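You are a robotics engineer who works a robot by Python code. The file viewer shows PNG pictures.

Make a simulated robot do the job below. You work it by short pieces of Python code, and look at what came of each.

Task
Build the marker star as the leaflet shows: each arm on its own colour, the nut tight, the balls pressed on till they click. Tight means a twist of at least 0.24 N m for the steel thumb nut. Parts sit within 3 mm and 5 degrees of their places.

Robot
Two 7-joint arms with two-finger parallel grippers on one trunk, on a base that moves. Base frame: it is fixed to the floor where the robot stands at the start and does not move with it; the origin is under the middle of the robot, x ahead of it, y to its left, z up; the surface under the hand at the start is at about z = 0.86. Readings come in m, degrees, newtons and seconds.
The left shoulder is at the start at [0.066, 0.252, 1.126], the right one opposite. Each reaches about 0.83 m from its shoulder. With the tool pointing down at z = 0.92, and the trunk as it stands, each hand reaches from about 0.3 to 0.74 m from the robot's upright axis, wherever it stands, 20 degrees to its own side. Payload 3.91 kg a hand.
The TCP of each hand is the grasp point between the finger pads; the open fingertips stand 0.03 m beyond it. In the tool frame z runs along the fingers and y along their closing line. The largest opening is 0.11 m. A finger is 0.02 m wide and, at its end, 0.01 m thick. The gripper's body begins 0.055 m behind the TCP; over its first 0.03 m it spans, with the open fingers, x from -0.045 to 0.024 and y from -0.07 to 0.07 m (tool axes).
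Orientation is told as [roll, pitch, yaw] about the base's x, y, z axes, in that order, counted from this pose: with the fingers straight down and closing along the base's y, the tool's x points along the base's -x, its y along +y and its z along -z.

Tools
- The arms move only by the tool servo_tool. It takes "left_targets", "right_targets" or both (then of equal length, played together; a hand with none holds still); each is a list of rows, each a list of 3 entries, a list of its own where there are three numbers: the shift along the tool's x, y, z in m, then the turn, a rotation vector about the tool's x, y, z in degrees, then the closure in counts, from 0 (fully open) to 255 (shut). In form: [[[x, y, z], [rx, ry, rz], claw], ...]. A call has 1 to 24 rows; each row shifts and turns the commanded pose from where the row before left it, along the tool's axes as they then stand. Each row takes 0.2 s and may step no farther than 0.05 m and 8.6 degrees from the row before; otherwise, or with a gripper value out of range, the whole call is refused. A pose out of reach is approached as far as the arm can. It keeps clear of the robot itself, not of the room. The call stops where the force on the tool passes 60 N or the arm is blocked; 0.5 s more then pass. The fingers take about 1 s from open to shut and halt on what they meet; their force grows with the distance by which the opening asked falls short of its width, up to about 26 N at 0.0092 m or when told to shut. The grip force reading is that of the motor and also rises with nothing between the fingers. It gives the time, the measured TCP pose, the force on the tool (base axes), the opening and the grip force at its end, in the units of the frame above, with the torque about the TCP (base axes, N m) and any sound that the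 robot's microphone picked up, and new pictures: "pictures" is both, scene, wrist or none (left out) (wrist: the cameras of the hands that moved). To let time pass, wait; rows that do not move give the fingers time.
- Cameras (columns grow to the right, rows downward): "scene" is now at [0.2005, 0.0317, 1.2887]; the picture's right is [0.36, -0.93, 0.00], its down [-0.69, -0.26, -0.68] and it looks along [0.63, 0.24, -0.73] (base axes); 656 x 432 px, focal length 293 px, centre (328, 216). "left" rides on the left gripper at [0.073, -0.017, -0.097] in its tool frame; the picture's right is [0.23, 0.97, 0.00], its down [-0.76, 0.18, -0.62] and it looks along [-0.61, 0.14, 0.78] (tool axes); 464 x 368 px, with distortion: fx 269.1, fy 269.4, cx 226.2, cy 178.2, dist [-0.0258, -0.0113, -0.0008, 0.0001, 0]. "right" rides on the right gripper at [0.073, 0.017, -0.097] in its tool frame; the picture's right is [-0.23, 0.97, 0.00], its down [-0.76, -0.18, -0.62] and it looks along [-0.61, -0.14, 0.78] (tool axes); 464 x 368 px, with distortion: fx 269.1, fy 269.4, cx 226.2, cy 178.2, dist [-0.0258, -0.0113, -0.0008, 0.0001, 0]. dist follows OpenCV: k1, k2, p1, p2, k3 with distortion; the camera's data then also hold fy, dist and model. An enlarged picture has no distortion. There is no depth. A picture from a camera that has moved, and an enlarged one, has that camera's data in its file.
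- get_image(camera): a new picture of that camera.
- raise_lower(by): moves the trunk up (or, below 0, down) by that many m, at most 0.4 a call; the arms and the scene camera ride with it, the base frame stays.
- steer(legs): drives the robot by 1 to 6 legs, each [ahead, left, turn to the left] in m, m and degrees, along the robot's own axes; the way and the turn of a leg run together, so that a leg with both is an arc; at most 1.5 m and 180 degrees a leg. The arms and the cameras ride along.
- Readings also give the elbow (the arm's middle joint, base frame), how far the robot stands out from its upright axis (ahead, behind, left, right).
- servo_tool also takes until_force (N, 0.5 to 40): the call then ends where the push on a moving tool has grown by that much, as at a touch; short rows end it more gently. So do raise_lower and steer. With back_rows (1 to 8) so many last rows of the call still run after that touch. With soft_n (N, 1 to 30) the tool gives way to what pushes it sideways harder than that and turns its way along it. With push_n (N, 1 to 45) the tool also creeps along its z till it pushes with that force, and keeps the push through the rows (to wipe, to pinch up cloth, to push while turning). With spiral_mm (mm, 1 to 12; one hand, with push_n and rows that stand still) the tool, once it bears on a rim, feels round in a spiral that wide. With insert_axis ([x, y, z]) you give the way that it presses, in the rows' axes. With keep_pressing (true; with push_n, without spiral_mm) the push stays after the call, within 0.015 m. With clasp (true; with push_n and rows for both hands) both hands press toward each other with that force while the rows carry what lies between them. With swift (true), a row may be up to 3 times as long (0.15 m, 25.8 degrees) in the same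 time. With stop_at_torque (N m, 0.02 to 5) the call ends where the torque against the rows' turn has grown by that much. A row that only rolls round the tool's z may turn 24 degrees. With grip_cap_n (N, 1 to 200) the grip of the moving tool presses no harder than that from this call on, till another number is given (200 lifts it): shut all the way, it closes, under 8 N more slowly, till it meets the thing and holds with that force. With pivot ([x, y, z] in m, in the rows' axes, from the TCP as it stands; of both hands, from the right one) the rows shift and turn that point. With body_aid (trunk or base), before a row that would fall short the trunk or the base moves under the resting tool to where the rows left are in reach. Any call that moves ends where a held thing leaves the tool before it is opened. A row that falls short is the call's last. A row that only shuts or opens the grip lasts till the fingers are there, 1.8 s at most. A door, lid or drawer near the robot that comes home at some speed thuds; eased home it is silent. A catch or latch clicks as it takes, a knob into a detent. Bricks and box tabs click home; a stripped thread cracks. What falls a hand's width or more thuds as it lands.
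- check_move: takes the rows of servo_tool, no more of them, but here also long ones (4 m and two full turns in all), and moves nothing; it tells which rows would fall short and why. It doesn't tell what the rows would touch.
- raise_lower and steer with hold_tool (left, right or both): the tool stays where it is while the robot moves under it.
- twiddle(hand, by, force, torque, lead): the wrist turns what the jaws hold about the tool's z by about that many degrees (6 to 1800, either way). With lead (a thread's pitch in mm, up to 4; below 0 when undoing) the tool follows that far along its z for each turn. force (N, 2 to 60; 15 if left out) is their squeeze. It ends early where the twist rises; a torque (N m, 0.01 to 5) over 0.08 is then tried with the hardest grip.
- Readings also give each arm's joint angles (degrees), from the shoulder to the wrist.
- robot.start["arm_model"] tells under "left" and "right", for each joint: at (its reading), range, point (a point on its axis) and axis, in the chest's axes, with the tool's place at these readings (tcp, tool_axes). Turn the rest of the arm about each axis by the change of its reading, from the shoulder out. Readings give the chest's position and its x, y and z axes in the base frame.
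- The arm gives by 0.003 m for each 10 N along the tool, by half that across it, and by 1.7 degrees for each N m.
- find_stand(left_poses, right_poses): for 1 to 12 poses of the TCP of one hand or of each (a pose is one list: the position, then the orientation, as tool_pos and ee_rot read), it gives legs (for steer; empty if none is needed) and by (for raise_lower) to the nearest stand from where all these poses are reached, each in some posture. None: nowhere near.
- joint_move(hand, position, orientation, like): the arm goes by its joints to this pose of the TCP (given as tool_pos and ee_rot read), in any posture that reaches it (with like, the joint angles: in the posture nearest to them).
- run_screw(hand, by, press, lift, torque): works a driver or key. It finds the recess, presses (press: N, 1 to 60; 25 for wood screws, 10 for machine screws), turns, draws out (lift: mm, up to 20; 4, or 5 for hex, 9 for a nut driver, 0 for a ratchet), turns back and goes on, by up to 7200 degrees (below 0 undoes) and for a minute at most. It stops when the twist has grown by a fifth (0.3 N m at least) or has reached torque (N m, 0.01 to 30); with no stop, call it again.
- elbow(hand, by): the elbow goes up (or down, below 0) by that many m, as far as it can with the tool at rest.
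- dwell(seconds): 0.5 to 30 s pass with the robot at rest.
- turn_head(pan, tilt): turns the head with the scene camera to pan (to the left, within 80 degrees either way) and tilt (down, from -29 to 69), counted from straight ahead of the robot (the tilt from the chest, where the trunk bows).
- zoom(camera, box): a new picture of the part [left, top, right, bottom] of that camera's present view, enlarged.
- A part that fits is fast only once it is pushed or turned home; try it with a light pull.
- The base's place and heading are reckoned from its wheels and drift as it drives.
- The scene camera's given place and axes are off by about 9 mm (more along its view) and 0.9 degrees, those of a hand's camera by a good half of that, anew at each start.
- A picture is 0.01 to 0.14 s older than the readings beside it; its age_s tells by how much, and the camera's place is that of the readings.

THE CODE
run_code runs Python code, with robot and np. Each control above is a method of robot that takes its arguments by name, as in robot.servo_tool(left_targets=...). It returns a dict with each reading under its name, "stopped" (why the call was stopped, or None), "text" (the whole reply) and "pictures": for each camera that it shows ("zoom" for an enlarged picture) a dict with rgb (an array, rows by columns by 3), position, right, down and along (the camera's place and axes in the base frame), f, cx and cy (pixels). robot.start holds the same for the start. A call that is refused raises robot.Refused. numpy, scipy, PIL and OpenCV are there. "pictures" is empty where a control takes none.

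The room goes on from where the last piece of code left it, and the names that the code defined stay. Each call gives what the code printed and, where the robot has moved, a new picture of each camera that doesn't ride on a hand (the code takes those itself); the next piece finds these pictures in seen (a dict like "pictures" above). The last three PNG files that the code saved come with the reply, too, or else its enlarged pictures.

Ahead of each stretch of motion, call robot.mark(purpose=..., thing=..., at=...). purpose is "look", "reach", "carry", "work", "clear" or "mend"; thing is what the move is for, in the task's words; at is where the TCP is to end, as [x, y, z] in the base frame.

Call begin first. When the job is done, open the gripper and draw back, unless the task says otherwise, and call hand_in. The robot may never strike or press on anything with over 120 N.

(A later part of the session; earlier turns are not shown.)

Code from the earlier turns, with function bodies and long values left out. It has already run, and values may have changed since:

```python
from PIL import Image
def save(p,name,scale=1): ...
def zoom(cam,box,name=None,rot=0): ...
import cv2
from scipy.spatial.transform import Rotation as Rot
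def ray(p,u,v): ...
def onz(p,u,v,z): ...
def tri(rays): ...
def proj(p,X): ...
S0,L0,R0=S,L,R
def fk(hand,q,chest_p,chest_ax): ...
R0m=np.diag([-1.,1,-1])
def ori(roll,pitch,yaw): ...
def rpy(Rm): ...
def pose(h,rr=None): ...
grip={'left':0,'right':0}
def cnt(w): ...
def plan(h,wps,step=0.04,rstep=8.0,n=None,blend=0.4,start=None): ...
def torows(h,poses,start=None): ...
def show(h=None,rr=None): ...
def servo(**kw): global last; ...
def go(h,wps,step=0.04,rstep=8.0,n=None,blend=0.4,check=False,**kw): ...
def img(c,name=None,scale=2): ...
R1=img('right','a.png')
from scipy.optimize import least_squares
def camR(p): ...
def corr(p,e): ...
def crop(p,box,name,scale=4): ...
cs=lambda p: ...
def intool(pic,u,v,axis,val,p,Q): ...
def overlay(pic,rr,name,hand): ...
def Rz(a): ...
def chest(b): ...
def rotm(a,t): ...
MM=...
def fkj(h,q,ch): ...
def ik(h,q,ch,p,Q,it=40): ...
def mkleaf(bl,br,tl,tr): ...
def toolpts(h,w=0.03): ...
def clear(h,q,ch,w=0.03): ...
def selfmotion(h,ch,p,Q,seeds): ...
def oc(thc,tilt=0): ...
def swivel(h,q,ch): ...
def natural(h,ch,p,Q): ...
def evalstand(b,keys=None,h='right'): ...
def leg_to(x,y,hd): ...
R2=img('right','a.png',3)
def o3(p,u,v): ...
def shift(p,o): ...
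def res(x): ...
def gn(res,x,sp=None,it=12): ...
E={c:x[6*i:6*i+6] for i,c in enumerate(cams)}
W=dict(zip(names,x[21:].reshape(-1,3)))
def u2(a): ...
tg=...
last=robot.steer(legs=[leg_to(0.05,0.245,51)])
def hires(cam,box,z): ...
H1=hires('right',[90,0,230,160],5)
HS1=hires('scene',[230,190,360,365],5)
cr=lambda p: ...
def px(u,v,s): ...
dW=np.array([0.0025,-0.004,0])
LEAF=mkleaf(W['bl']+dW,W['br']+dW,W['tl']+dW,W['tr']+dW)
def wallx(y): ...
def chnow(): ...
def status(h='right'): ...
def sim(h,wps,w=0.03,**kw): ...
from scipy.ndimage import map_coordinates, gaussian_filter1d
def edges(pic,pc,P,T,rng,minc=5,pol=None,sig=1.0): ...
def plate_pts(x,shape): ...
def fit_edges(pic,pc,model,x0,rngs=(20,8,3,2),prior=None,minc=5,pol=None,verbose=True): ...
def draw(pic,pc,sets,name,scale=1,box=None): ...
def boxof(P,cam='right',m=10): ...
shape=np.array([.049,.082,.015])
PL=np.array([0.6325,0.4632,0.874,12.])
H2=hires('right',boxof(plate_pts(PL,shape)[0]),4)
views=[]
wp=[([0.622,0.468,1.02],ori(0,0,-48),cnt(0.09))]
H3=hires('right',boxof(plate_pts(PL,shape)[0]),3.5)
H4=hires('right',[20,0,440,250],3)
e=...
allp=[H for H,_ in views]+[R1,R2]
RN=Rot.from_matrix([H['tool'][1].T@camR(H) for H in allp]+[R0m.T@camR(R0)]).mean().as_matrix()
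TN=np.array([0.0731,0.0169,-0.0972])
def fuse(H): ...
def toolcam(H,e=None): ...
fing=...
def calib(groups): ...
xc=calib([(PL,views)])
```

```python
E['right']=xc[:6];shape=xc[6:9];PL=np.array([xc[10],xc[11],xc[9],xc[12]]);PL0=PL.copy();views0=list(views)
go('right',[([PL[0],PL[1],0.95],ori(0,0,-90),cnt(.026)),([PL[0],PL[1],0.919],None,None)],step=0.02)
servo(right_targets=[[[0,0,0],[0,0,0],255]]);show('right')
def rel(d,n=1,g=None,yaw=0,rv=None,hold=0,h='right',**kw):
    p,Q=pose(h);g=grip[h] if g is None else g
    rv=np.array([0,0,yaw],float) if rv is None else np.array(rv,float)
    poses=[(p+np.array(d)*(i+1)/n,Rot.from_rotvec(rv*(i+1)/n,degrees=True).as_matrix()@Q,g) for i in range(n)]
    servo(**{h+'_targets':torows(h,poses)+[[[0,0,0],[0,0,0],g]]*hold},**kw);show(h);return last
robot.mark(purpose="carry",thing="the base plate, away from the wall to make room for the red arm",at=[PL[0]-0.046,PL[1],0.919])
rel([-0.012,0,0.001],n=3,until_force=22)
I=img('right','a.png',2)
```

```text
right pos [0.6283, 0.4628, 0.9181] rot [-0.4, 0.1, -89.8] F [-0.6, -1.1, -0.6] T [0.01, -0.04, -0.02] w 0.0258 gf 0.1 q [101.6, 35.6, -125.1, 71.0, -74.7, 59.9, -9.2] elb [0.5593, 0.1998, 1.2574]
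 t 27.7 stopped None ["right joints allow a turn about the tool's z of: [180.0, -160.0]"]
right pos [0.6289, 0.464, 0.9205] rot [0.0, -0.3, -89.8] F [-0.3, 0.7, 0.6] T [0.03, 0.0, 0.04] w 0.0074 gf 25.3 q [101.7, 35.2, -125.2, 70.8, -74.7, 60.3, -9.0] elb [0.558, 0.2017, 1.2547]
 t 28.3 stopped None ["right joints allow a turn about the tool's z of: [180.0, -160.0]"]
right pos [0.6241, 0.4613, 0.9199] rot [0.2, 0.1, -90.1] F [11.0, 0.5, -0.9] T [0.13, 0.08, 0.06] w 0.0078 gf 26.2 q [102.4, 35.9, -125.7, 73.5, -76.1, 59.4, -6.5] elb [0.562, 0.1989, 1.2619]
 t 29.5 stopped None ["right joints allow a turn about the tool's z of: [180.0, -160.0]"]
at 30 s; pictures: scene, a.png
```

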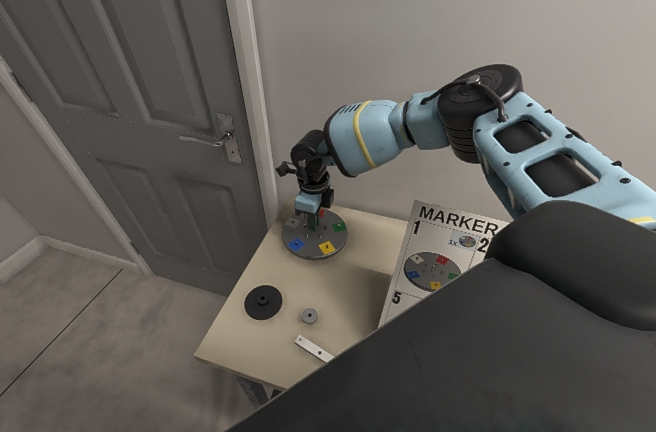

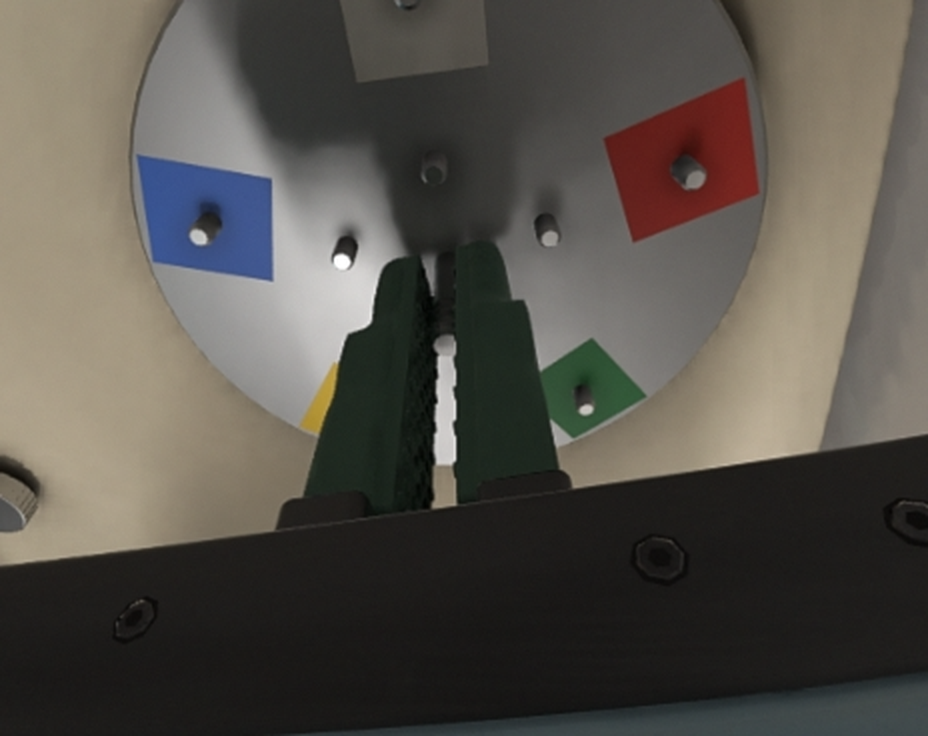

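```python
xs0,_=fit_edges(HS1,cs(HS1),lambda x:plate_pts(np.r_[x[:2],PL[2],x[2]],shape),[.631,.463,12])
def plate_scene(x0):
    H=hires('scene',[255,195,375,290],5)
    x,_=fit_edges(H,cs(H),lambda x:plate_pts(np.r_[x[:2],PL[2],x[2]],shape),x0);print(H['position'],H['along']);return x,H
print(HS1['position'],HS1['along'])
xs1,HS2=plate_scene([.626,.463,12]);print(xs1-xs0)
H=fuse(hires('right',[60,0,400,230],2.5));x,e=fit_edges(H,cr(H),lambda x:plate_pts(x,shape),np.r_[.625,.462,PL[2],12,0,0],rngs=(30,15,6,3,2))
save(HS2,'a.png',1.3)
```

```text
fit n 267 of 280 rms 0.29 [ 0.6307  0.4629 11.8078]
[0.1414 0.2844 1.4332] [ 0.6707  0.2253 -0.7067]
  fit n 238 of 280 rms 0.27 [ 0.625   0.4616 11.6025]
[0.1433 0.2855 1.4328] [ 0.6698  0.2253 -0.7076]
[-0.0058 -0.0013 -0.2052]
  fit n 198 of 280 rms 0.21 [ 0.6243  0.4599  0.8766 11.498  -0.0389 -0.07  ]
at 30 s; pictures: a.png
```

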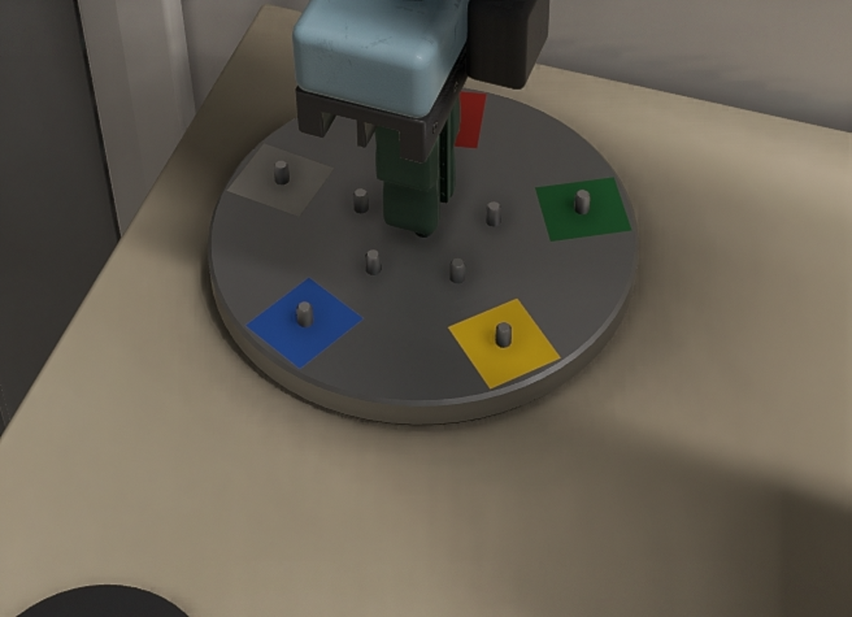

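```python
a=onz(cs(HS1),*px(395,37,1.3),.86);b=onz(cs(HS2),*px(266,6,1.3),.86);print(a,b,b-a)
if abs((b-a)[0])<0.003:
    rel([-0.0395,0.002,0.0],n=8,until_force=15);status()
    xs2,HS3=plate_scene([last['right_tool_pos'][0],.462,12]);print(xs2-xs0)
    save(HS3,'a.png',1.3)
```

```text
[0.7459 0.5823 0.86  ] [0.7449 0.5819 0.86  ] [-0.001  -0.0004  0.    ]
right pos [0.5847, 0.4636, 0.9209] rot [0.3, -0.1, -90.4] F [14.6, -0.6, 0.4] T [-0.02, 0.11, 0.02] w 0.0078 gf 25.6 q [102.1, 36.8, -123.2, 81.5, -81.7, 60.2, 2.5] elb [0.5628, 0.1975, 1.26]
 t 31.6 stopped None ["right joints allow a turn about the tool's z of: [170.0, -170.0]"]
 clear(arm-leaf,tool-leaf,wall) [0.059 0.165 0.132] swivel 63 chest [0.0404 0.2338 1.2592]
  fit n 243 of 280 rms 0.24 [ 0.5866  0.4624 11.7357]
[0.1432 0.2849 1.433 ] [ 0.6698  0.2255 -0.7075]
[-0.0442 -0.0004 -0.0721]
at 32 s; pictures: scene, a.png
```

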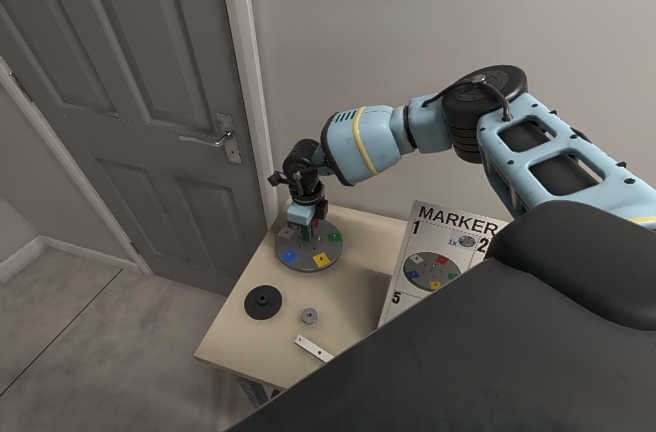

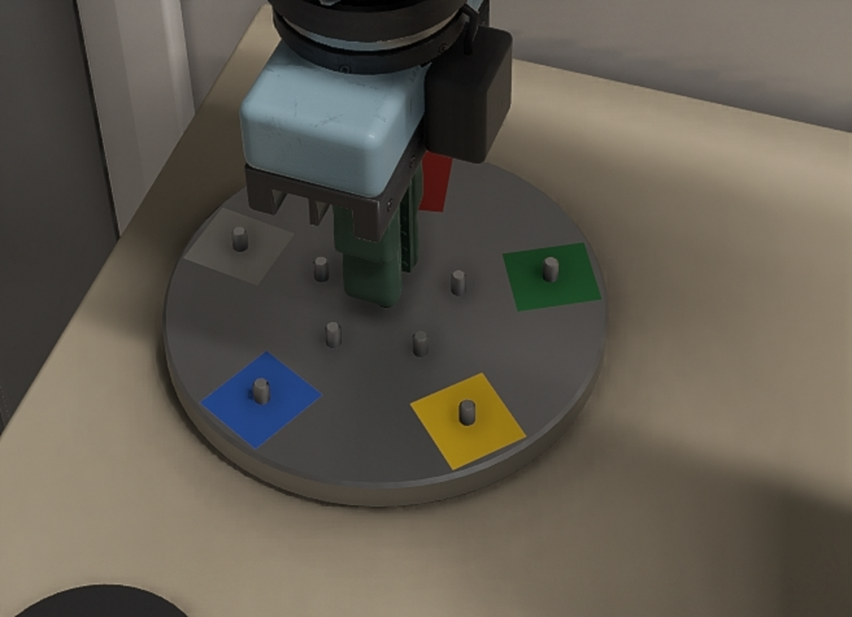

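```python
robot.mark(purpose="clear",thing="the base plate",at=[0.585,0.463,0.98])
p,Q=pose('right')
poses=[(p+[0.006,0,0],Q,255),(p+[0.0065,0,0],Q,cnt(.03)),(p+[0.0065,0,0],Q,cnt(.036)),(p+[0.0065,0,0.012],Q,cnt(.036)),(p+[0.0065,0,0.04],Q,cnt(.036)),(p+[0.0065,0,0.06],Q,cnt(.036))]
servo(right_targets=torows('right',poses));show('right')
PL=PL0+[-0.0442,0,0,0]
def plate_view(x0=None,z=2.5,name=None,rngs=(25,12,6,3,2)):
    H=fuse(hires('right',[0,0,464,260],z));x,e=fit_edges(H,cr(H),lambda x:plate_pts(x,shape),np.r_[PL if x0 is None else x0,0,0],rngs=rngs,prior=np.array([.005,.005,.003,1,.4,.4])/3)
    if name: draw(H,cr(H),[(e[0][e[2]],(255,0,255))],name)
    return H,x,e
H5,x,e=plate_view(name='a.png');views1=[(H5,e)]
wW=np.array([0.3405,0.332,0])
for via in ([0.42,0.40,0.98],):
    wp=[(via,None,None),(wW+[0,0,.94],oc(77),None),(wW+[0,0,.893],None,None)]
    sim('right',wp);go('right',wp,check=True)
```

```text
right pos [0.5842, 0.4622, 0.9823] rot [0.3, 0.1, -89.9] F [-0.9, -0.1, 0.3] T [0.02, -0.01, -0.01] w 0.0354 gf 0.1 q [108.2, 39.4, -121.1, 85.5, -79.7, 66.3, 2.4] elb [0.5644, 0.1787, 1.2875]
 t 33.4 stopped None ["right joints allow a turn about the tool's z of: [170.0, -170.0]"]
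  fit n 188 of 280 rms 0.2 [ 0.586   0.4611  0.8768 11.6357 -0.0706 -0.0749]
 sim rows 10 min clear [0.014 0.041 0.144] at [9 9 0] end q [ 100.   36. -131.  133. -118.   61.   77.] sw 67 err 0.0
10 every row is in reach
at 33 s; pictures: scene, a.png
```

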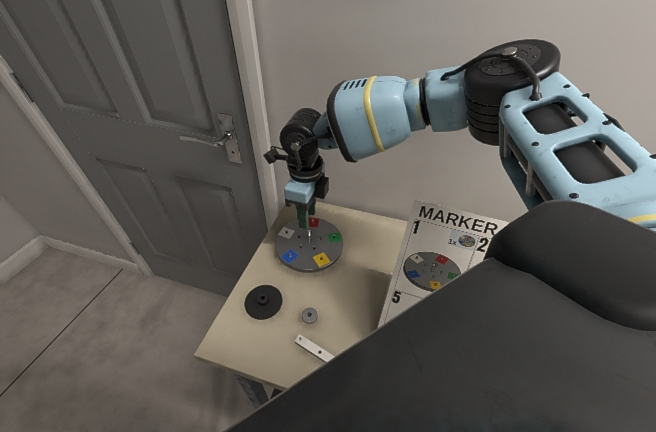

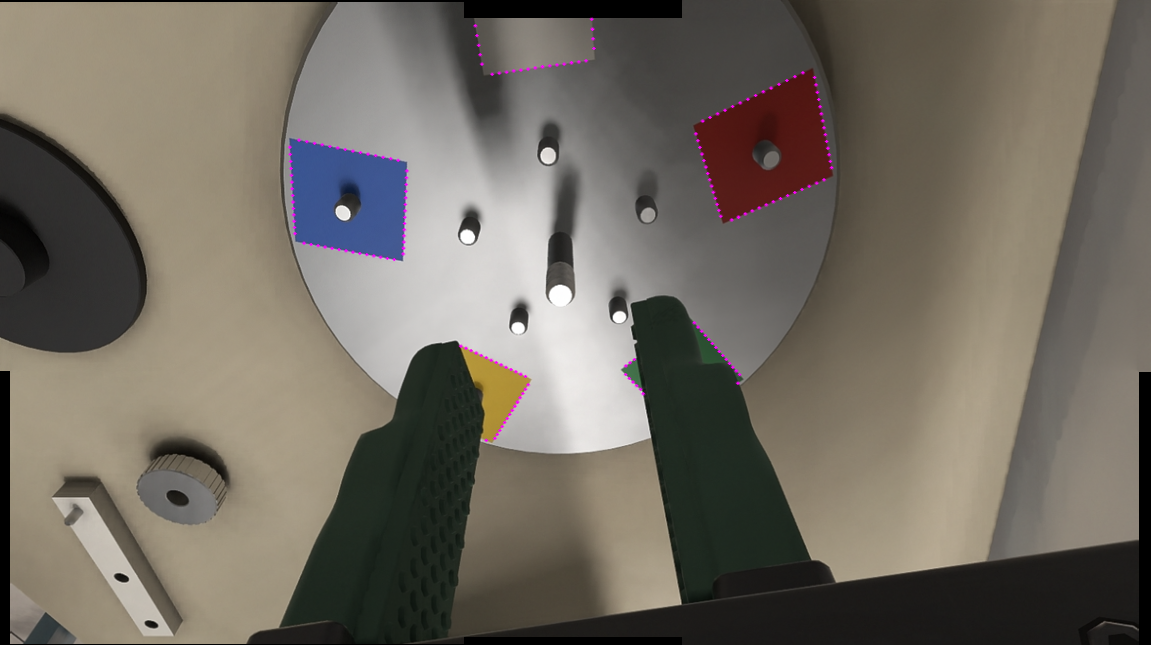

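```python
PL=np.array([0.5857,0.4613,0.8763,11.65])
robot.mark(purpose="reach",thing="the white arm",at=[0.3405,0.332,0.893])
last=robot.elbow(hand='right',by=0.052);show('right');status()
wp=[([0.42,0.40,0.98],None,None),(wW+[0,0,.935],oc(77),cnt(.036))]
sim('right',wp+[(wW+[0,0,.893],None,None)]);go('right',wp+[(wW+[0,0,.893],None,None)],check=True)
def circ(c,r,n=40,a0=0,a1=360):
    a=np.radians(np.linspace(a0,a1,n,endpoint=False));return np.array(c)+r*np.c_[np.cos(a),np.sin(a),0*a],np.c_[-np.sin(a),np.cos(a),0*a]
# pin tops in the plate frame, from several views
def platecam(H,x6):
    M=Rot.from_rotvec(np.radians([x6[4],x6[5],0])).as_matrix()@Rz(x6[3]);pc=cr(H);q=dict(pc);q['position']=M.T@(pc['position']-x6[:3])
    for k in('right','down','along'):q[k]=M.T@pc[k]
    return q
pv=[]
for H,P_ in [(H1,PL0),(H2,PL0),(H3,PL0),(H4,PL0),(H5,PL)]:
    x,_=fit_edges(H,cr(H),lambda x:plate_pts(x,shape),np.r_[P_,0,0],rngs=(10,5,2),verbose=False);pv.append((H,platecam(H,x)))
def multifit(pv,model,x0,rngs=(3,2,2),pol=None,minc=4,prior=None):
    x=np.array(x0,float)
    for rg in rngs:
        es=[edges(H,pc,*model(x)[:2],rg,minc,pol) for H,pc in pv]
        f0=lambda x:np.concatenate([((proj(pc,model(x)[0])-q)*n).sum(1)[ok] for (H,pc),(q,n,ok) in zip(pv,es)])
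        f=f0 if prior is None else (lambda x:np.r_[f0(x),(x-np.array(x0))/prior])
        x=least_squares(f,x,loss='cauchy',f_scale=max(.4,rg/6),x_scale='jac').x
    r=f0(x);print('  n',(np.abs(r)<1).sum(),'of',len(r),'med',np.median(np.abs(r)).round(2),np.round(x,5).tolist());return x
def cat(l): return np.vstack([a for a,b in l]),np.vstack([b for a,b in l])
pins=multifit(pv,lambda x:cat([circ(r*u2(72*k)+[0,0,x[2]],x[3],24) for k in range(5) for r in x[:2]]),[.028,.064,.0085,.002],rngs=(4,3,2,2),pol=np.array([1,1,1])/1.7*-1)
draw(H3,pv[2][1],[(cat([circ(r*u2(72*k)+[0,0,pins[2]],pins[3],12) for k in range(5) for r in pins[:2]])[0],(255,0,0)),(cat([circ(r*u2(72*k),.003,12) for k in range(5) for r in pins[:2]])[0],(0,255,0)),(circ([0,0,.037],.003,12)[0],(255,0,0))],'a.png',2)
```

```text
right pos [0.5839, 0.4626, 0.9823] rot [0.3, 0.0, -89.9] F [-0.3, 1.0, 0.8] T [-0.01, 0.0, 0.0] w 0.0354 gf 0.0 q [119.5, 31.3, -141.7, 85.5, -64.1, 53.9, -2.3] elb [0.5469, 0.2097, 1.3428]
 t 34.4 stopped None []
 clear(arm-leaf,tool-leaf,wall) [0.117 0.163 0.134] swivel 47 chest [0.0376 0.2344 1.2594]
 sim rows 10 min clear [0.068 0.041 0.153] at [9 9 0] end q [ 113.   23. -147.  133. -119.   44.   88.] sw 47 err 0.0001
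10 every row is in reach
  n 545 of 615 med 0.28 [0.02818, 0.06434, 0.00773, 0.00309]
at 34 s; pictures: scene, a.png
```

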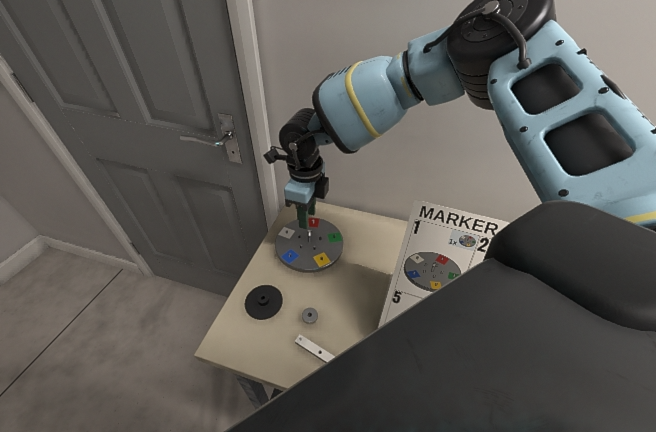

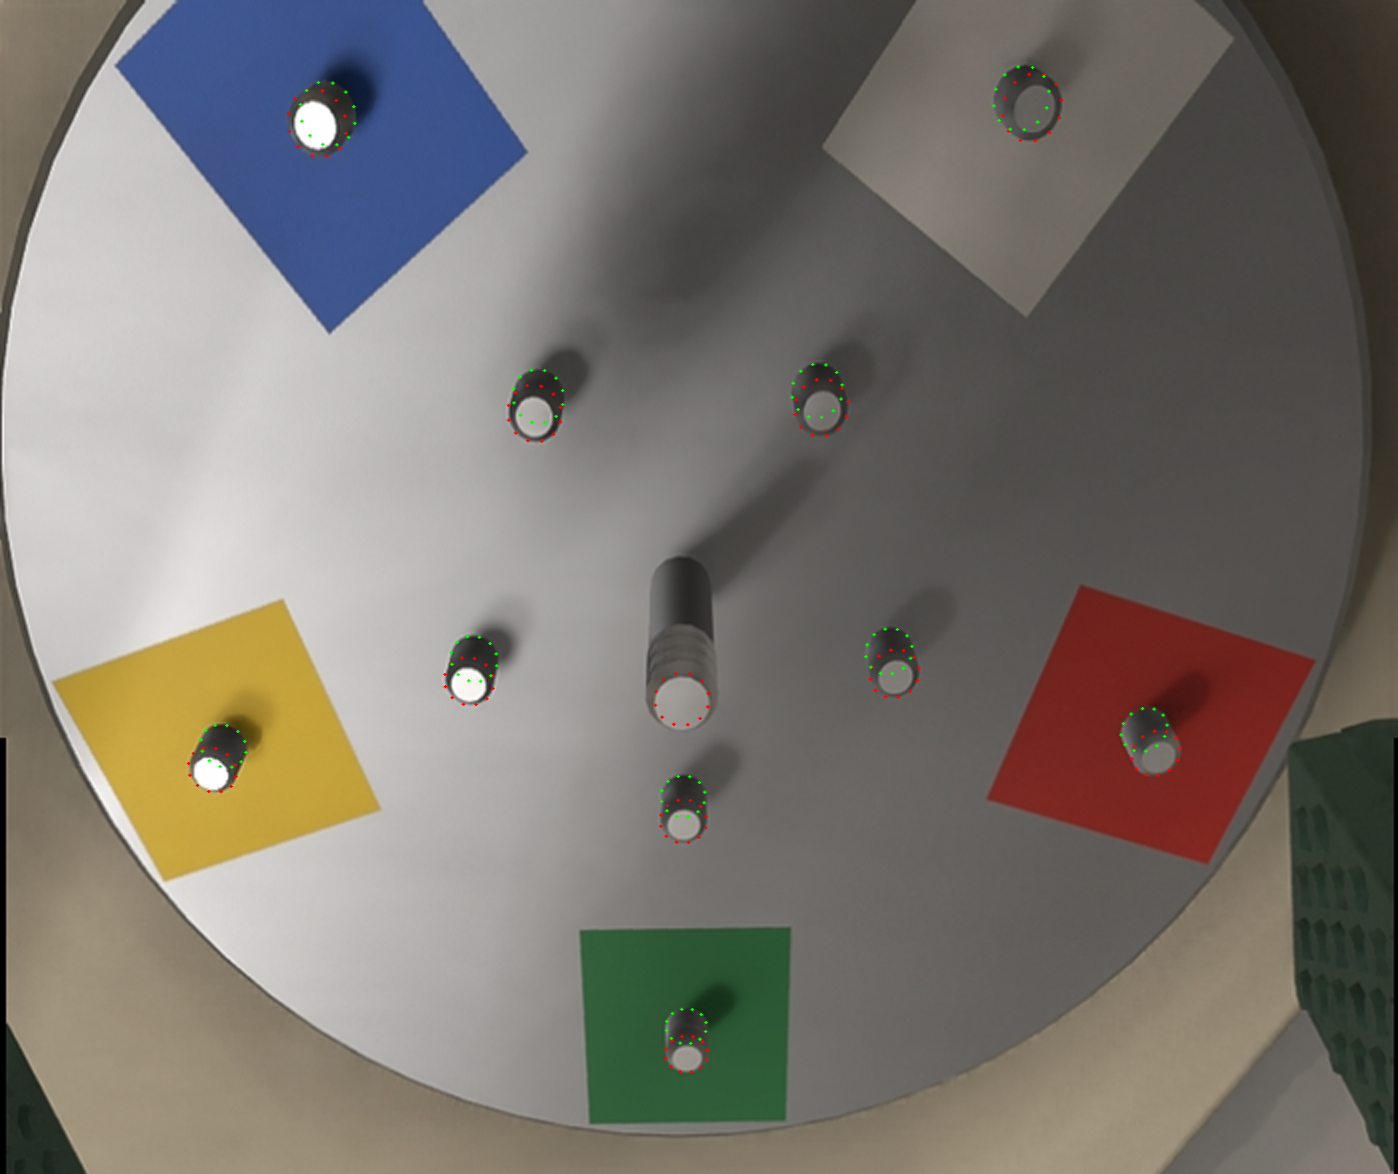

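```python
shape=np.array([.048,.081,.015])
go('right',wp);status()
Hw=fuse(hires('right',[100,0,360,240],4));save(Hw,'a.png',1)
```

```text
right pos [0.3402, 0.3348, 0.9353] rot [0.0, 0.1, -103.2] F [0.2, 0.8, -0.9] T [-0.03, 0.03, -0.01] w 0.0354 gf 0.1 q [102.9, 39.9, -125.3, 136.6, -112.2, 65.5, 74.2] elb [0.5668, 0.1731, 1.261]
 t 36.6 stopped None ["right joints allow a turn about the tool's z of: [100.0, -250.0]"]
 clear(arm-leaf,tool-leaf,wall) [0.035 0.061 0.155] swivel 71 chest [0.0376 0.2342 1.2597]
at 37 s; pictures: scene, a.png
```

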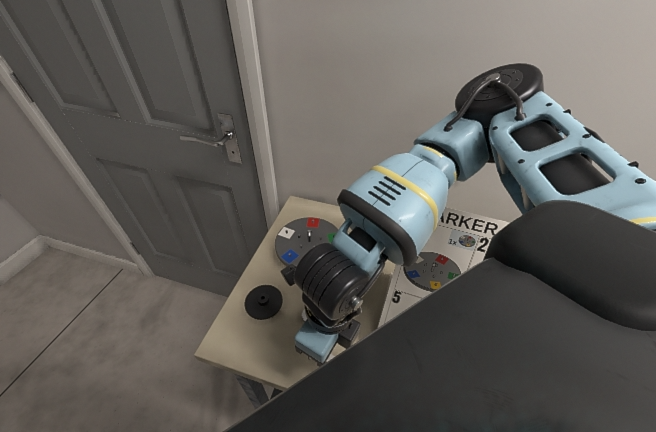

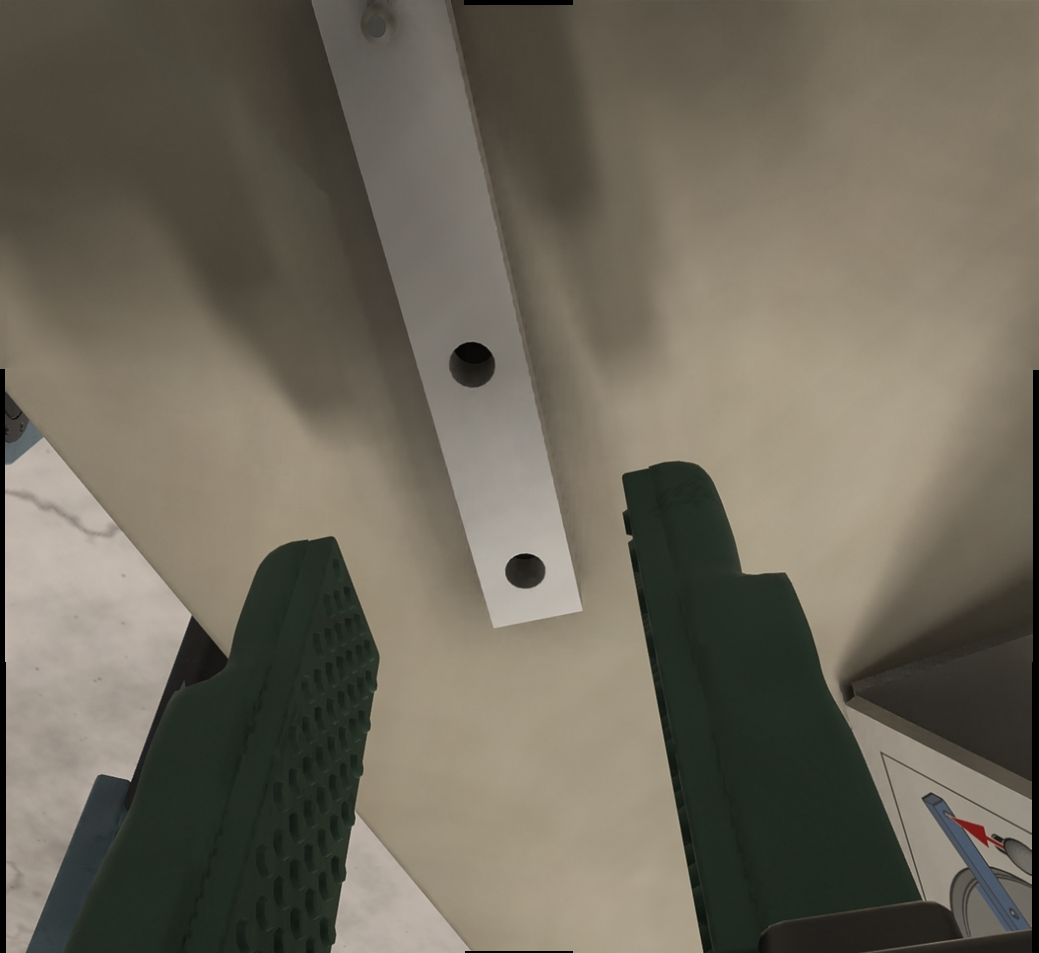

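```python
RG=MM['right']['rng'];SOFT=np.c_[RG.mean(1)-.85*np.diff(RG)[:,0]/2,RG.mean(1)+.85*np.diff(RG)[:,0]/2]
def settle(h,q,ch,p,Q,it=12):
    q,e=ik(h,q,ch,p,Q,20)
    for _ in range(it):
        v=np.clip(q,SOFT[:,0],SOFT[:,1])-q
        nv=np.linalg.svd(fkj(h,q,ch)[3])[2][-1];a=nv@v
        if abs(a)<0.05: break
        q,e=ik(h,np.clip(q+nv*np.clip(a,-8,8),RG[:,0],RG[:,1]),ch,p,Q,6)
    return q,e
def sim(h,wps,q=None,ch=None,start=None,quiet=False,**kw):
    q=np.array(last[h+'_joint angles'] if q is None else q);ch=ch or chnow();cl=[];er=0
    for p,Q,g in plan(h,wps,start=start,**kw):
        q,e=settle(h,q,ch,p,Q);er=max(er,e);cl.append(clear(h,q,ch,max(0.016,0.11*(1-g/255))))
    cl=np.array(cl)
    if not quiet: print(' sim rows',len(cl),'min clear',cl.min(0).round(3),'at',cl.argmin(0),'end q',q.round(),'sw',round(swivel(h,q,ch)),'err',round(er,4))
    return q,cl.min(0),er
C=np.array([PL[0],PL[1],0.907])
tg.update({'Pyellow':(C+.046*u2(228),oc(48)),'Pgreen':(C+.064*u2(-60),oc(-60)),'Pblue':(C+.046*u2(156),oc(156)),'Pred':(C+.046*u2(12),oc(192)),'Pwhite':(C+.046*u2(84),oc(84)),'stud':(C+[0,0,.015],oc(84))})
def evalA(b,keys):
    ch=chest(b);o=[]
    for k in keys:
        p,Q=tg[k];best=None
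        for j7 in (0,110,-110):
            q,e=settle('right',[110,35,-140,90,-70,50,j7],ch,np.array(p),Q)
            if e<1e-3: best=q;break
        o.append(k+(' --' if best is None else ' %.3f'%clear('right',best,ch)[0]))
    print(b,o)
for b in [(0.05,0.242,50.7),(0.0,0.242,50.7),(0.02,0.242,40),(0.0,0.28,45),(0.03,0.26,35),(0.05,0.25,30),(0.05,0.2,45),(0.1,0.17,25),(0.08,0.15,35)]:
    evalA(b,['white','nut','cap','Pwhite','stud','Pyellow','Pgreen','blue','red','green','yellow'])
```

```text
(0.05, 0.242, 50.7) ['white -0.003', 'nut 0.011', 'cap 0.069', 'Pwhite 0.057', 'stud 0.065', 'Pyellow 0.038', 'Pgreen 0.054', 'blue 0.048', 'red 0.059', 'green 0.025', 'yellow 0.097']
(0.0, 0.242, 50.7) ['white 0.015', 'nut 0.015', 'cap 0.067', 'Pwhite 0.043', 'stud 0.048', 'Pyellow 0.023', 'Pgreen 0.033', 'blue 0.036', 'red 0.044', 'green 0.024', 'yellow 0.076']
(0.02, 0.242, 40) ['white 0.029', 'nut 0.026', 'cap 0.073', 'Pwhite 0.038', 'stud 0.040', 'Pyellow 0.018', 'Pgreen 0.023', 'blue 0.039', 'red 0.043', 'green 0.028', 'yellow 0.073']
(0.0, 0.28, 45) ['white 0.019', 'nut 0.017', 'cap 0.069', 'Pwhite 0.045', 'stud 0.047', 'Pyellow 0.021', 'Pgreen 0.028', 'blue 0.030', 'red 0.037', 'green 0.019', 'yellow 0.065']
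(0.03, 0.26, 35) ['white 0.032', 'nut 0.028', 'cap 0.075', 'Pwhite 0.040', 'stud 0.039', 'Pyellow 0.018', 'Pgreen 0.020', 'blue 0.036', 'red 0.039', 'green 0.025', 'yellow 0.009']
(0.05, 0.25, 30) ['white 0.038', 'nut 0.032', 'cap 0.077', 'Pwhite 0.057', 'stud 0.034', 'Pyellow 0.016', 'Pgreen 0.016', 'blue 0.039', 'red 0.041', 'green 0.029', 'yellow 0.012']
(0.05, 0.2, 45) ['white 0.022', 'nut 0.020', 'cap 0.066', 'Pwhite 0.029', 'stud 0.047', 'Pyellow 0.026', 'Pgreen 0.039', 'blue 0.057', 'red 0.063', 'green 0.039', 'yellow 0.094']
(0.1, 0.17, 25) ['white 0.057', 'nut 0.040', 'cap 0.048', 'Pwhite --', 'stud --', 'Pyellow 0.001', 'Pgreen -0.009', 'blue 0.058', 'red 0.055', 'green 0.050', 'yellow 0.044']
(0.08, 0.15, 35) ['white 0.049', 'nut 0.034', 'cap 0.066', 'Pwhite --', 'stud 0.013', 'Pyellow 0.007', 'Pgreen 0.008', 'blue 0.067', 'red 0.065', 'green 0.055', 'yellow 0.049']
at 37 s; pictures: none, as the robot has not moved
```

```python
def evalB(b,keys,verbose=True):
    ch=chest(b);print('stand',b)
    for k in keys:
        p,Q=tg[k];p=np.array(p);qs=[]
        for s in [[j1,115,j3,90,-30,35,j] for j1,j3 in ((-20,-30),(40,-110)) for j in (0,110,-110)]:
            q,e=ik('right',s,ch,p,Q,40)
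            if e<1e-3 and q[1]>90 and q[5]>0: qs=selfmotion('right',ch,p,Q,[q]);break
        if not qs: print('  ',k,'--');continue
        qs=np.array(qs);v=np.linalg.norm((np.clip(qs,SOFT[:,0],SOFT[:,1])-qs)*[1,1,1,0,1,1,1],axis=1)
        sel=qs[v<=v.min()+0.5];sw=np.array([swivel('right',q,ch) for q in sel]);c=np.array([clear('right',q,ch)[0] for q in sel]);i,j=sw.argmin(),sw.argmax()
        print('  ',k,'viol',v.min().round(),'sw',sw[i].round(),sw[j].round(),'cl',c[i].round(3),c[j].round(3),'max',c.max().round(3),sel[c.argmax()].round())
ks=['blue','red','green','yellow','Pblue','Pred','Pgreen','Pyellow','ball1','ball3','ball5','Bwhite','Bred','cap','nut']
for b in [(0.05,0.242,60),(0.04,0.2,70),(0.03,0.17,80),(0.03,0.12,88)]: evalB(b,ks)
```

```text
stand (0.05, 0.242, 60)
   blue viol 0.0 sw -9.0 67.0 cl 0.1 0.048 max 0.101 [-37. 127. -36. 103. -10.  13. -99.]
   red viol 0.0 sw -6.0 67.0 cl 0.114 0.057 max 0.115 [-38. 126. -30.  98. -26.  18. -66.]
   green viol 1.0 sw 55.0 70.0 cl 0.056 0.018 max 0.056 [  79.  113. -113.   96.  -86.   49. -148.]
   yellow viol 0.0 sw -33.0 85.0 cl 0.104 -0.036 max 0.104 [-45. 116. -66.  87.  59.  36.  36.]
   Pblue viol 19.0 sw 39.0 45.0 cl 0.114 0.105 max 0.114 [-62. 147.  27.  96. -71.  39. -52.]
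   Pred viol 18.0 sw 36.0 36.0 cl 0.118 0.118 max 0.118 [ -64.  143.   25.   82.  -58.   42. -110.]
   Pgreen viol 9.0 sw 31.0 36.0 cl 0.091 0.087 max 0.091 [-55. 140.  13.  97. -62.  33. 147.]
   Pyellow viol 11.0 sw 38.0 38.0 cl 0.083 0.083 max 0.083 [-58. 141.  22. 104. -77.  36.  58.]
   ball1 viol 18.0 sw 31.0 31.0 cl 0.082 0.082 max 0.082 [  79.  146. -139.   88.  -26.   49.   43.]
   ball3 viol 0.0 sw -54.0 -48.0 cl 0.03 0.032 max 0.032 [  -5.   96. -121.   75.   67.   74.   -2.]
   ball5 viol 0.0 sw -42.0 66.0 cl 0.089 0.017 max 0.089 [-43. 109. -78.  80.  62.  46.  12.]
   Bwhite --
   Bred --
   cap --
   nut viol 21.0 sw 46.0 46.0 cl 0.075 0.075 max 0.075 [ -64.  147.   31.  125. -109.   41.   92.]
stand (0.04, 0.2, 70)
   blue viol 0.0 sw -11.0 70.0 cl 0.101 0.043 max 0.102 [-23. 121. -51. 105. -17.  12. -93.]
   red viol 0.0 sw -17.0 69.0 cl 0.113 0.054 max 0.117 [-25. 120. -45.  99. -27.  17. -65.]
   green viol 0.0 sw 52.0 65.0 cl 0.063 0.035 max 0.063 [  81.  122. -118.   98.  -85.   47. -147.]
   yellow viol 0.0 sw -41.0 50.0 cl 0.107 0.037 max 0.107 [-44. 110. -75.  88.  70.  41.  30.]
   Pblue viol 12.0 sw 37.0 37.0 cl 0.119 0.119 max 0.119 [-59. 140.  21.  97. -70.  37. -51.]
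   Pred viol 11.0 sw 28.0 34.0 cl 0.128 0.123 max 0.128 [ -59.  139.   13.   84.  -49.   37. -113.]
   Pgreen viol 2.0 sw 25.0 30.0 cl 0.097 0.094 max 0.097 [-50. 136.   2.  98. -56.  28. 144.]
   Pyellow viol 4.0 sw 34.0 34.0 cl 0.09 0.09 max 0.09 [-52. 136.  12. 105. -75.  33.  59.]
   ball1 --
   ball3 viol 19.0 sw 32.0 32.0 cl 0.062 0.062 max 0.062 [  83.  145. -140.   77.  -23.   54.   47.]
   ball5 viol 0.0 sw -53.0 -33.0 cl 0.092 0.09 max 0.092 [-45. 102. -86.  81.  74.  52.   6.]
   Bwhite --
   Bred viol 18.0 sw 26.0 32.0 cl 0.123 0.114 max 0.123 [-64. 143.  14.  75. -82.  38. -75.]
   cap --
   nut viol 14.0 sw 42.0 42.0 cl 0.085 0.085 max 0.085 [ -60.  142.   24.  125. -109.   38.   96.]
stand (0.03, 0.17, 80)
   blue viol 0.0 sw -9.0 87.0 cl 0.102 -0.02 max 0.102 [  -9.  117.  -71.  105.    2.   11. -111.]
   red viol 0.0 sw -26.0 82.0 cl 0.11 0.008 max 0.117 [ -9. 116. -66. 100. -16.  16. -75.]
   green viol 3.0 sw 51.0 58.0 cl 0.061 0.047 max 0.061 [  85.  133. -123.   97.  -84.   47. -149.]
   yellow viol 0.0 sw -52.0 -34.0 cl 0.09 0.106 max 0.106 [  -8.  103. -112.   87.   67.   41.   31.]
   Pblue viol 3.0 sw 31.0 31.0 cl 0.131 0.131 max 0.131 [-51. 134.   8.  99. -65.  32. -53.]
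   Pred viol 4.0 sw 19.0 28.0 cl 0.142 0.132 max 0.142 [ -52.  135.   -3.   86.  -37.   31. -121.]
   Pgreen viol 0.0 sw 14.0 22.0 cl 0.105 0.101 max 0.105 [-44. 134. -14. 100. -40.  21. 132.]
   Pyellow viol 0.0 sw 26.0 50.0 cl 0.1 0.073 max 0.1 [-44. 132.  -4. 107. -69.  25.  56.]
   ball1 --
   ball3 --
   ball5 viol 14.0 sw 36.0 36.0 cl 0.045 0.045 max 0.045 [  82.  145. -135.   79.  -56.   43.   83.]
   Bwhite viol 20.0 sw 24.0 24.0 cl 0.132 0.132 max 0.132 [-66. 144.  14.  66. -35.  43. -15.]
   Bred viol 10.0 sw 18.0 24.0 cl 0.136 0.129 max 0.136 [-58. 137.   1.  78. -77.  33. -74.]
   cap viol 14.0 sw 40.0 40.0 cl 0.149 0.149 max 0.149 [-60. 142.  24. 109. -86.  36.  79.]
   nut viol 6.0 sw 37.0 37.0 cl 0.098 0.098 max 0.098 [ -54.  136.   13.  128. -113.   34.  102.]
stand (0.03, 0.12, 88)
   blue viol 0.0 sw -10.0 69.0 cl 0.102 0.047 max 0.103 [  9. 116. -87. 105. -15.  11. -94.]
   red viol 0.0 sw -28.0 86.0 cl 0.108 -0.007 max 0.118 [  7. 115. -82. 100. -24.  16. -67.]
   green viol 3.0 sw 40.0 40.0 cl 0.082 0.082 max 0.082 [  77.  135. -126.   99.  -77.   38. -148.]
   yellow viol 0.0 sw -57.0 -49.0 cl 0.083 0.097 max 0.097 [  -6.   99. -122.   89.   77.   47.   27.]
   Pblue viol 0.0 sw 26.0 31.0 cl 0.135 0.128 max 0.135 [-48. 132.  -0.  97. -57.  29. -58.]
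   Pred viol 0.0 sw 24.0 34.0 cl 0.134 0.123 max 0.134 [ -49.  126.   -4.   84.  -43.   34. -116.]
   Pgreen viol 0.0 sw 6.0 24.0 cl 0.107 0.098 max 0.107 [-43. 135. -23.  98. -19.  19. 117.]
   Pyellow viol 0.0 sw 17.0 61.0 cl 0.106 0.057 max 0.106 [-42. 134. -13. 105. -54.  20.  46.]
   ball1 --
   ball3 --
   ball5 viol 23.0 sw 20.0 20.0 cl 0.062 0.062 max 0.062 [  75.  145. -145.   82.  -37.   34.   74.]
   Bwhite viol 18.0 sw 16.0 21.0 cl 0.137 0.131 max 0.137 [-66. 142.   5.  62. -22.  43. -21.]
   Bred viol 8.0 sw 12.0 25.0 cl 0.138 0.124 max 0.138 [-57. 134.  -6.  75. -68.  30. -78.]
   cap viol 10.0 sw 37.0 37.0 cl 0.153 0.153 max 0.153 [-57. 138.  19. 106. -81.  34.  76.]
   nut viol 2.0 sw 33.0 33.0 cl 0.104 0.104 max 0.104 [ -50.  134.    6.  126. -110.   30.  102.]
at 37 s; pictures: none, as the robot has not moved
```

```python
def armpts(P,A4):
    u=(P[4]-P[5]);u/=np.linalg.norm(u)
    o=[np.r_[P[5]+u*s,r] for s,r in [(0.03,.04),(.06,.04),(.09,.044),(.11,.048),(.13,.05),(.15,.05),(.17,.048),(.19,.042),(.21,.04),(.23,.043),(.25,.046),(.27,.046)]]
    o+=[np.r_[P[3],.058]]+[np.r_[P[1]+(P[3]-P[1])*s,.052] for s in np.linspace(0,.9,10)]
    return np.array(o)
def ovl(pic,rr,name,hand,scale=2):
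    im=np.ascontiguousarray(cv2.resize(pic['rgb'],None,fx=scale,fy=scale));P,t,Rt,J=fkj(hand,rr[hand+'_joint angles'],(rr['chest position'],rr['chest axes']));pc=cs(pic)
    T=toolpts(hand,rr[hand+'_grip_width']);al=np.vstack([armpts(P,0),np.c_[T[:,:3]@Rt.T+t,T[:,3]]])
    for X in al:
        v=X[:3]-pc['position'];dist=np.linalg.norm(v)
        if v@pc['along']<0.1: continue
        v/=dist;e1=np.cross(v,[0,0,1]);e1/=np.linalg.norm(e1);e2=np.cross(v,e1);a=np.arcsin(X[3]/dist)
        c=np.array([pc['position']+v*np.cos(a)+np.sin(a)*(np.cos(t)*e1+np.sin(t)*e2) for t in np.linspace(0,6.3,40)])
        cv2.polylines(im,[(proj(pc,c)*scale).astype(np.int32)],True,(255,0,0),1)
    Image.fromarray(im).save(name)
ovl(img('scene'),last,'a.png','right')
I=img('right','b.png',2)
def clear(h,q,ch,w=0.03):
    P,t,Rt,J=fkj(h,q,ch);T=toolpts(h,w);arm=armpts(P,0);tl=np.c_[T[:,:3]@Rt.T+t,T[:,3]];al=np.vstack([arm,tl])
    return np.array([(LEAF.query(arm[:,:3])[0]-arm[:,3]).min(),(LEAF.query(tl[:,:3])[0]-tl[:,3]).min(),(wallx(al[:,1])-al[:,0]-al[:,3]).min()])
status()
def evalA(b,keys):
    ch=chest(b);o=[]
    for k in keys:
        p,Q=tg[k];best=None
        for j2,j7 in [(a,b_) for a in (35,90) for b_ in (0,110,-110)]:
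            q,e=settle('right',[105,j2,-143,90,-70,50,j7],ch,np.array(p),Q)
            if e<1e-3 and q[0]>40: best=q;break
        o.append(k+(' --' if best is None else ' %.0f'%(1000*clear('right',best,ch)[0])+('' if abs(best[2]+125)<4 else '(%d)'%best[2])))
    print(b,round(np.hypot(b[0]-.29,b[1]-.526),3),' '.join(o))
for b in [(0.05,0.242,50.7),(0.05,0.242,40),(0.08,0.22,40),(0.08,0.24,35),(0.1,0.21,38),(0.1,0.19,45)]:
    evalA(b,['white','nut','cap','Pwhite','stud','Pyellow','Pgreen','blue','red','green','yellow','ball1','ball3','ball5','Bwhite','Bred'])
```

```text
clear(arm-leaf,tool-leaf,wall) [0.039 0.061 0.157] swivel 71 chest [0.0376 0.2342 1.2597]
(0.05, 0.242, 50.7) 0.372 white 7 nut 15 cap 77 Pwhite 67 stud 67 Pyellow 37 Pgreen 53 blue 58 red 65 green 35 yellow -21 ball1 95(-129) ball3 79 ball5 11(-119) Bwhite 56 Bred 52
(0.05, 0.242, 40) 0.372 white 27 nut 22 cap 77 Pwhite 47 stud 52 Pyellow 26 Pgreen 36 blue 56 red 63 green 40 yellow 14 ball1 99 ball3 89 ball5 28 Bwhite -- Bred 28
(0.08, 0.22, 40) 0.371 white 27 nut 22 cap 76 Pwhite 45 stud 57 Pyellow 32 Pgreen 45 blue 70 red 72 green 53 yellow 25 ball1 101 ball3 97 ball5 39 Bwhite -- Bred 22
(0.08, 0.24, 35) 0.355 white 30 nut 24 cap 77 Pwhite 44 stud 53 Pyellow 28 Pgreen 39 blue 64 red 68 green 48 yellow 21 ball1 101 ball3 95 ball5 38 Bwhite -- Bred 22
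(0.1, 0.21, 38) 0.369 white 29 nut 24 cap 74 Pwhite 41 stud 57 Pyellow 33 Pgreen 48 blue 72 red 72 green 61 yellow 33 ball1 103 ball3 101 ball5 48 Bwhite -- Bred 17
(0.1, 0.19, 45) 0.386 white 25 nut 24 cap 72 Pwhite 49 stud 66 Pyellow 41 Pgreen 59 blue 71 red 73 green 65 yellow 33 ball1 102 ball3 102 ball5 44 Bwhite -- Bred 27
at 37 s; pictures: a.png, b.png
```

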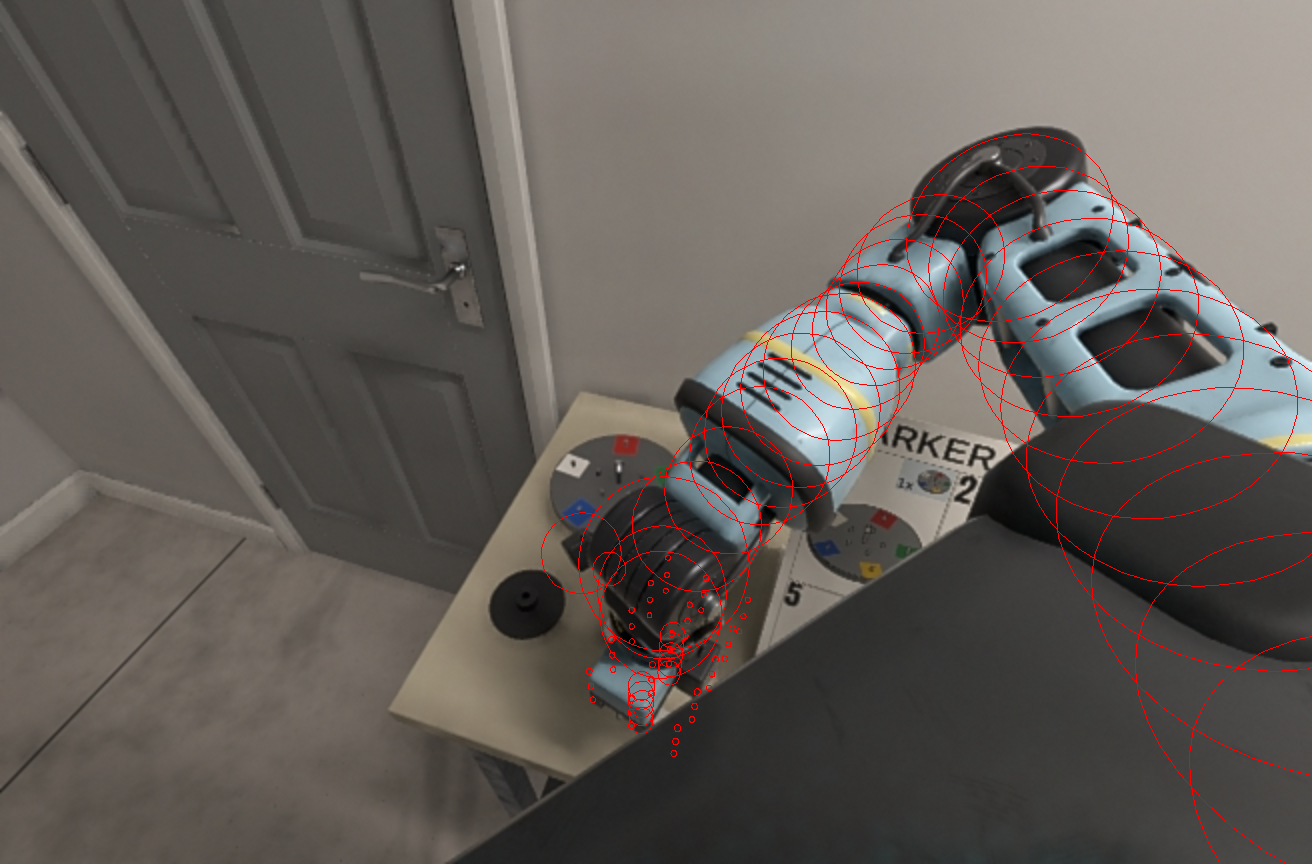

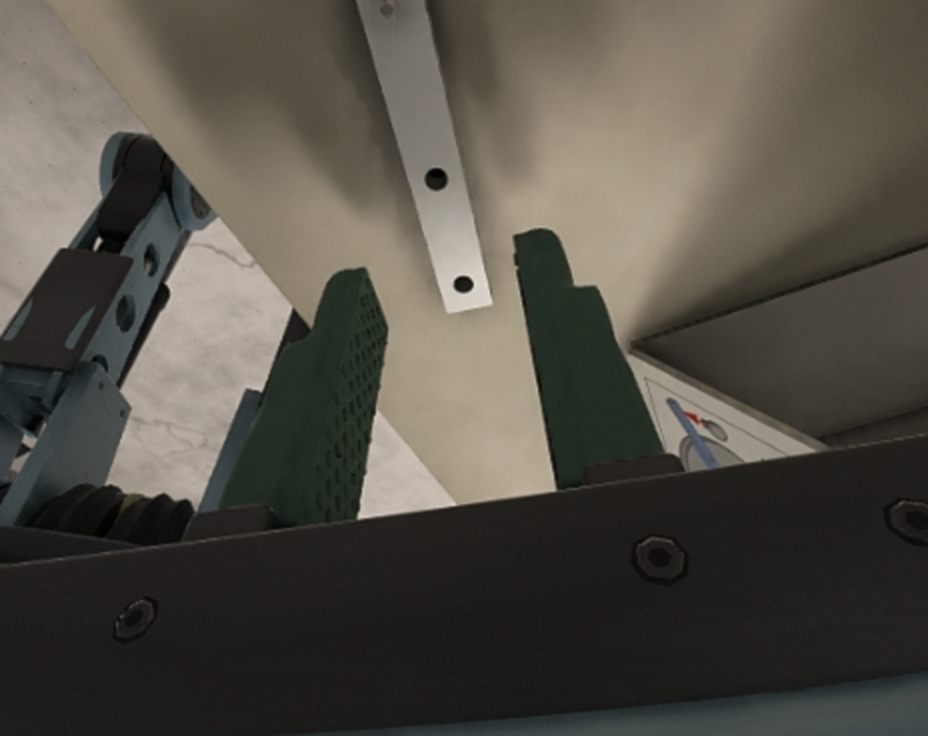

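```python
Hl=fuse(hires('right',[0,40,170,290],3));save(Hl,'a.png',1.3)
b=last['robot x, y, heading'];Ic=cr(I)
for n,(u,v) in dict(wheelL=(112,165),wheelR=(195,195),plate_corner=(130,408),plate2=(100,362),knee=(90,255),bell=(190,500),leg2=(255,390),leg2k=(300,312)).items():
    print(n,[ (z,(Rz(-b[2])@(onz(Ic,u/2,v/2,z)-[b[0],b[1],0]))[:2].round(2).tolist(),onz(Ic,u/2,v/2,z)[0].round(2)) for z in (0.07,0.3,0.5,0.7,0.8)])
print([onz(Ic,u/2,v/2,0.8615) for u,v in [(50,0),(290,303),(455,500)]], onz(cr(Hw),846,697,0.8665),W['bl']+dW)
```

```text
wheelL [(0.07, [-0.12, 0.38], np.float64(-0.32)), (0.3, [-0.01, 0.25], np.float64(-0.15)), (0.5, [0.08, 0.14], np.float64(-0.01)), (0.7, [0.17, 0.03], np.float64(0.14)), (0.8, [0.22, -0.03], np.float64(0.21))]
wheelR [(0.07, [-0.14, 0.23], np.float64(-0.22)), (0.3, [-0.03, 0.14], np.float64(-0.08)), (0.5, [0.07, 0.06], np.float64(0.05)), (0.7, [0.16, -0.02], np.float64(0.17)), (0.8, [0.21, -0.06], np.float64(0.23))]
plate_corner [(0.07, [-0.74, 0.43], np.float64(-0.75)), (0.3, [-0.48, 0.29], np.float64(-0.48)), (0.5, [-0.26, 0.17], np.float64(-0.24)), (0.7, [-0.04, 0.05], np.float64(-0.01)), (0.8, [0.07, -0.02], np.float64(0.11))]
plate2 [(0.07, [-0.6, 0.48], np.float64(-0.7)), (0.3, [-0.38, 0.33], np.float64(-0.44)), (0.5, [-0.19, 0.19], np.float64(-0.22)), (0.7, [0.01, 0.06], np.float64(0.01)), (0.8, [0.11, -0.0], np.float64(0.12))]
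knee [(0.07, [-0.32, 0.45], np.float64(-0.5)), (0.3, [-0.16, 0.3], np.float64(-0.29)), (0.5, [-0.03, 0.18], np.float64(-0.11)), (0.7, [0.11, 0.05], np.float64(0.08)), (0.8, [0.17, -0.01], np.float64(0.17))]
bell [(0.07, [-1.08, 0.31], np.float64(-0.87)), (0.3, [-0.74, 0.2], np.float64(-0.57)), (0.5, [-0.45, 0.1], np.float64(-0.31)), (0.7, [-0.15, 0.0], np.float64(-0.05)), (0.8, [-0.01, -0.04], np.float64(0.08))]
leg2 [(0.07, [-0.61, 0.12], np.float64(-0.43)), (0.3, [-0.38, 0.06], np.float64(-0.24)), (0.5, [-0.19, -0.0], np.float64(-0.07)), (0.7, [0.01, -0.06], np.float64(0.1)), (0.8, [0.1, -0.09], np.float64(0.18))]
leg2k [(0.07, [-0.36, 0.03], np.float64(-0.2)), (0.3, [-0.19, -0.01], np.float64(-0.06)), (0.5, [-0.05, -0.05], np.float64(0.06)), (0.7, [0.09, -0.09], np.float64(0.18)), (0.8, [0.16, -0.11], np.float64(0.24))]
[array([0.2735, 0.4349, 0.8615]), array([0.2741, 0.3304, 0.8615]), array([0.2773, 0.2037, 0.8615])] [0.377  0.2607 0.8665] [0.3788 0.2578 0.8666]
at 37 s; pictures: a.png
```

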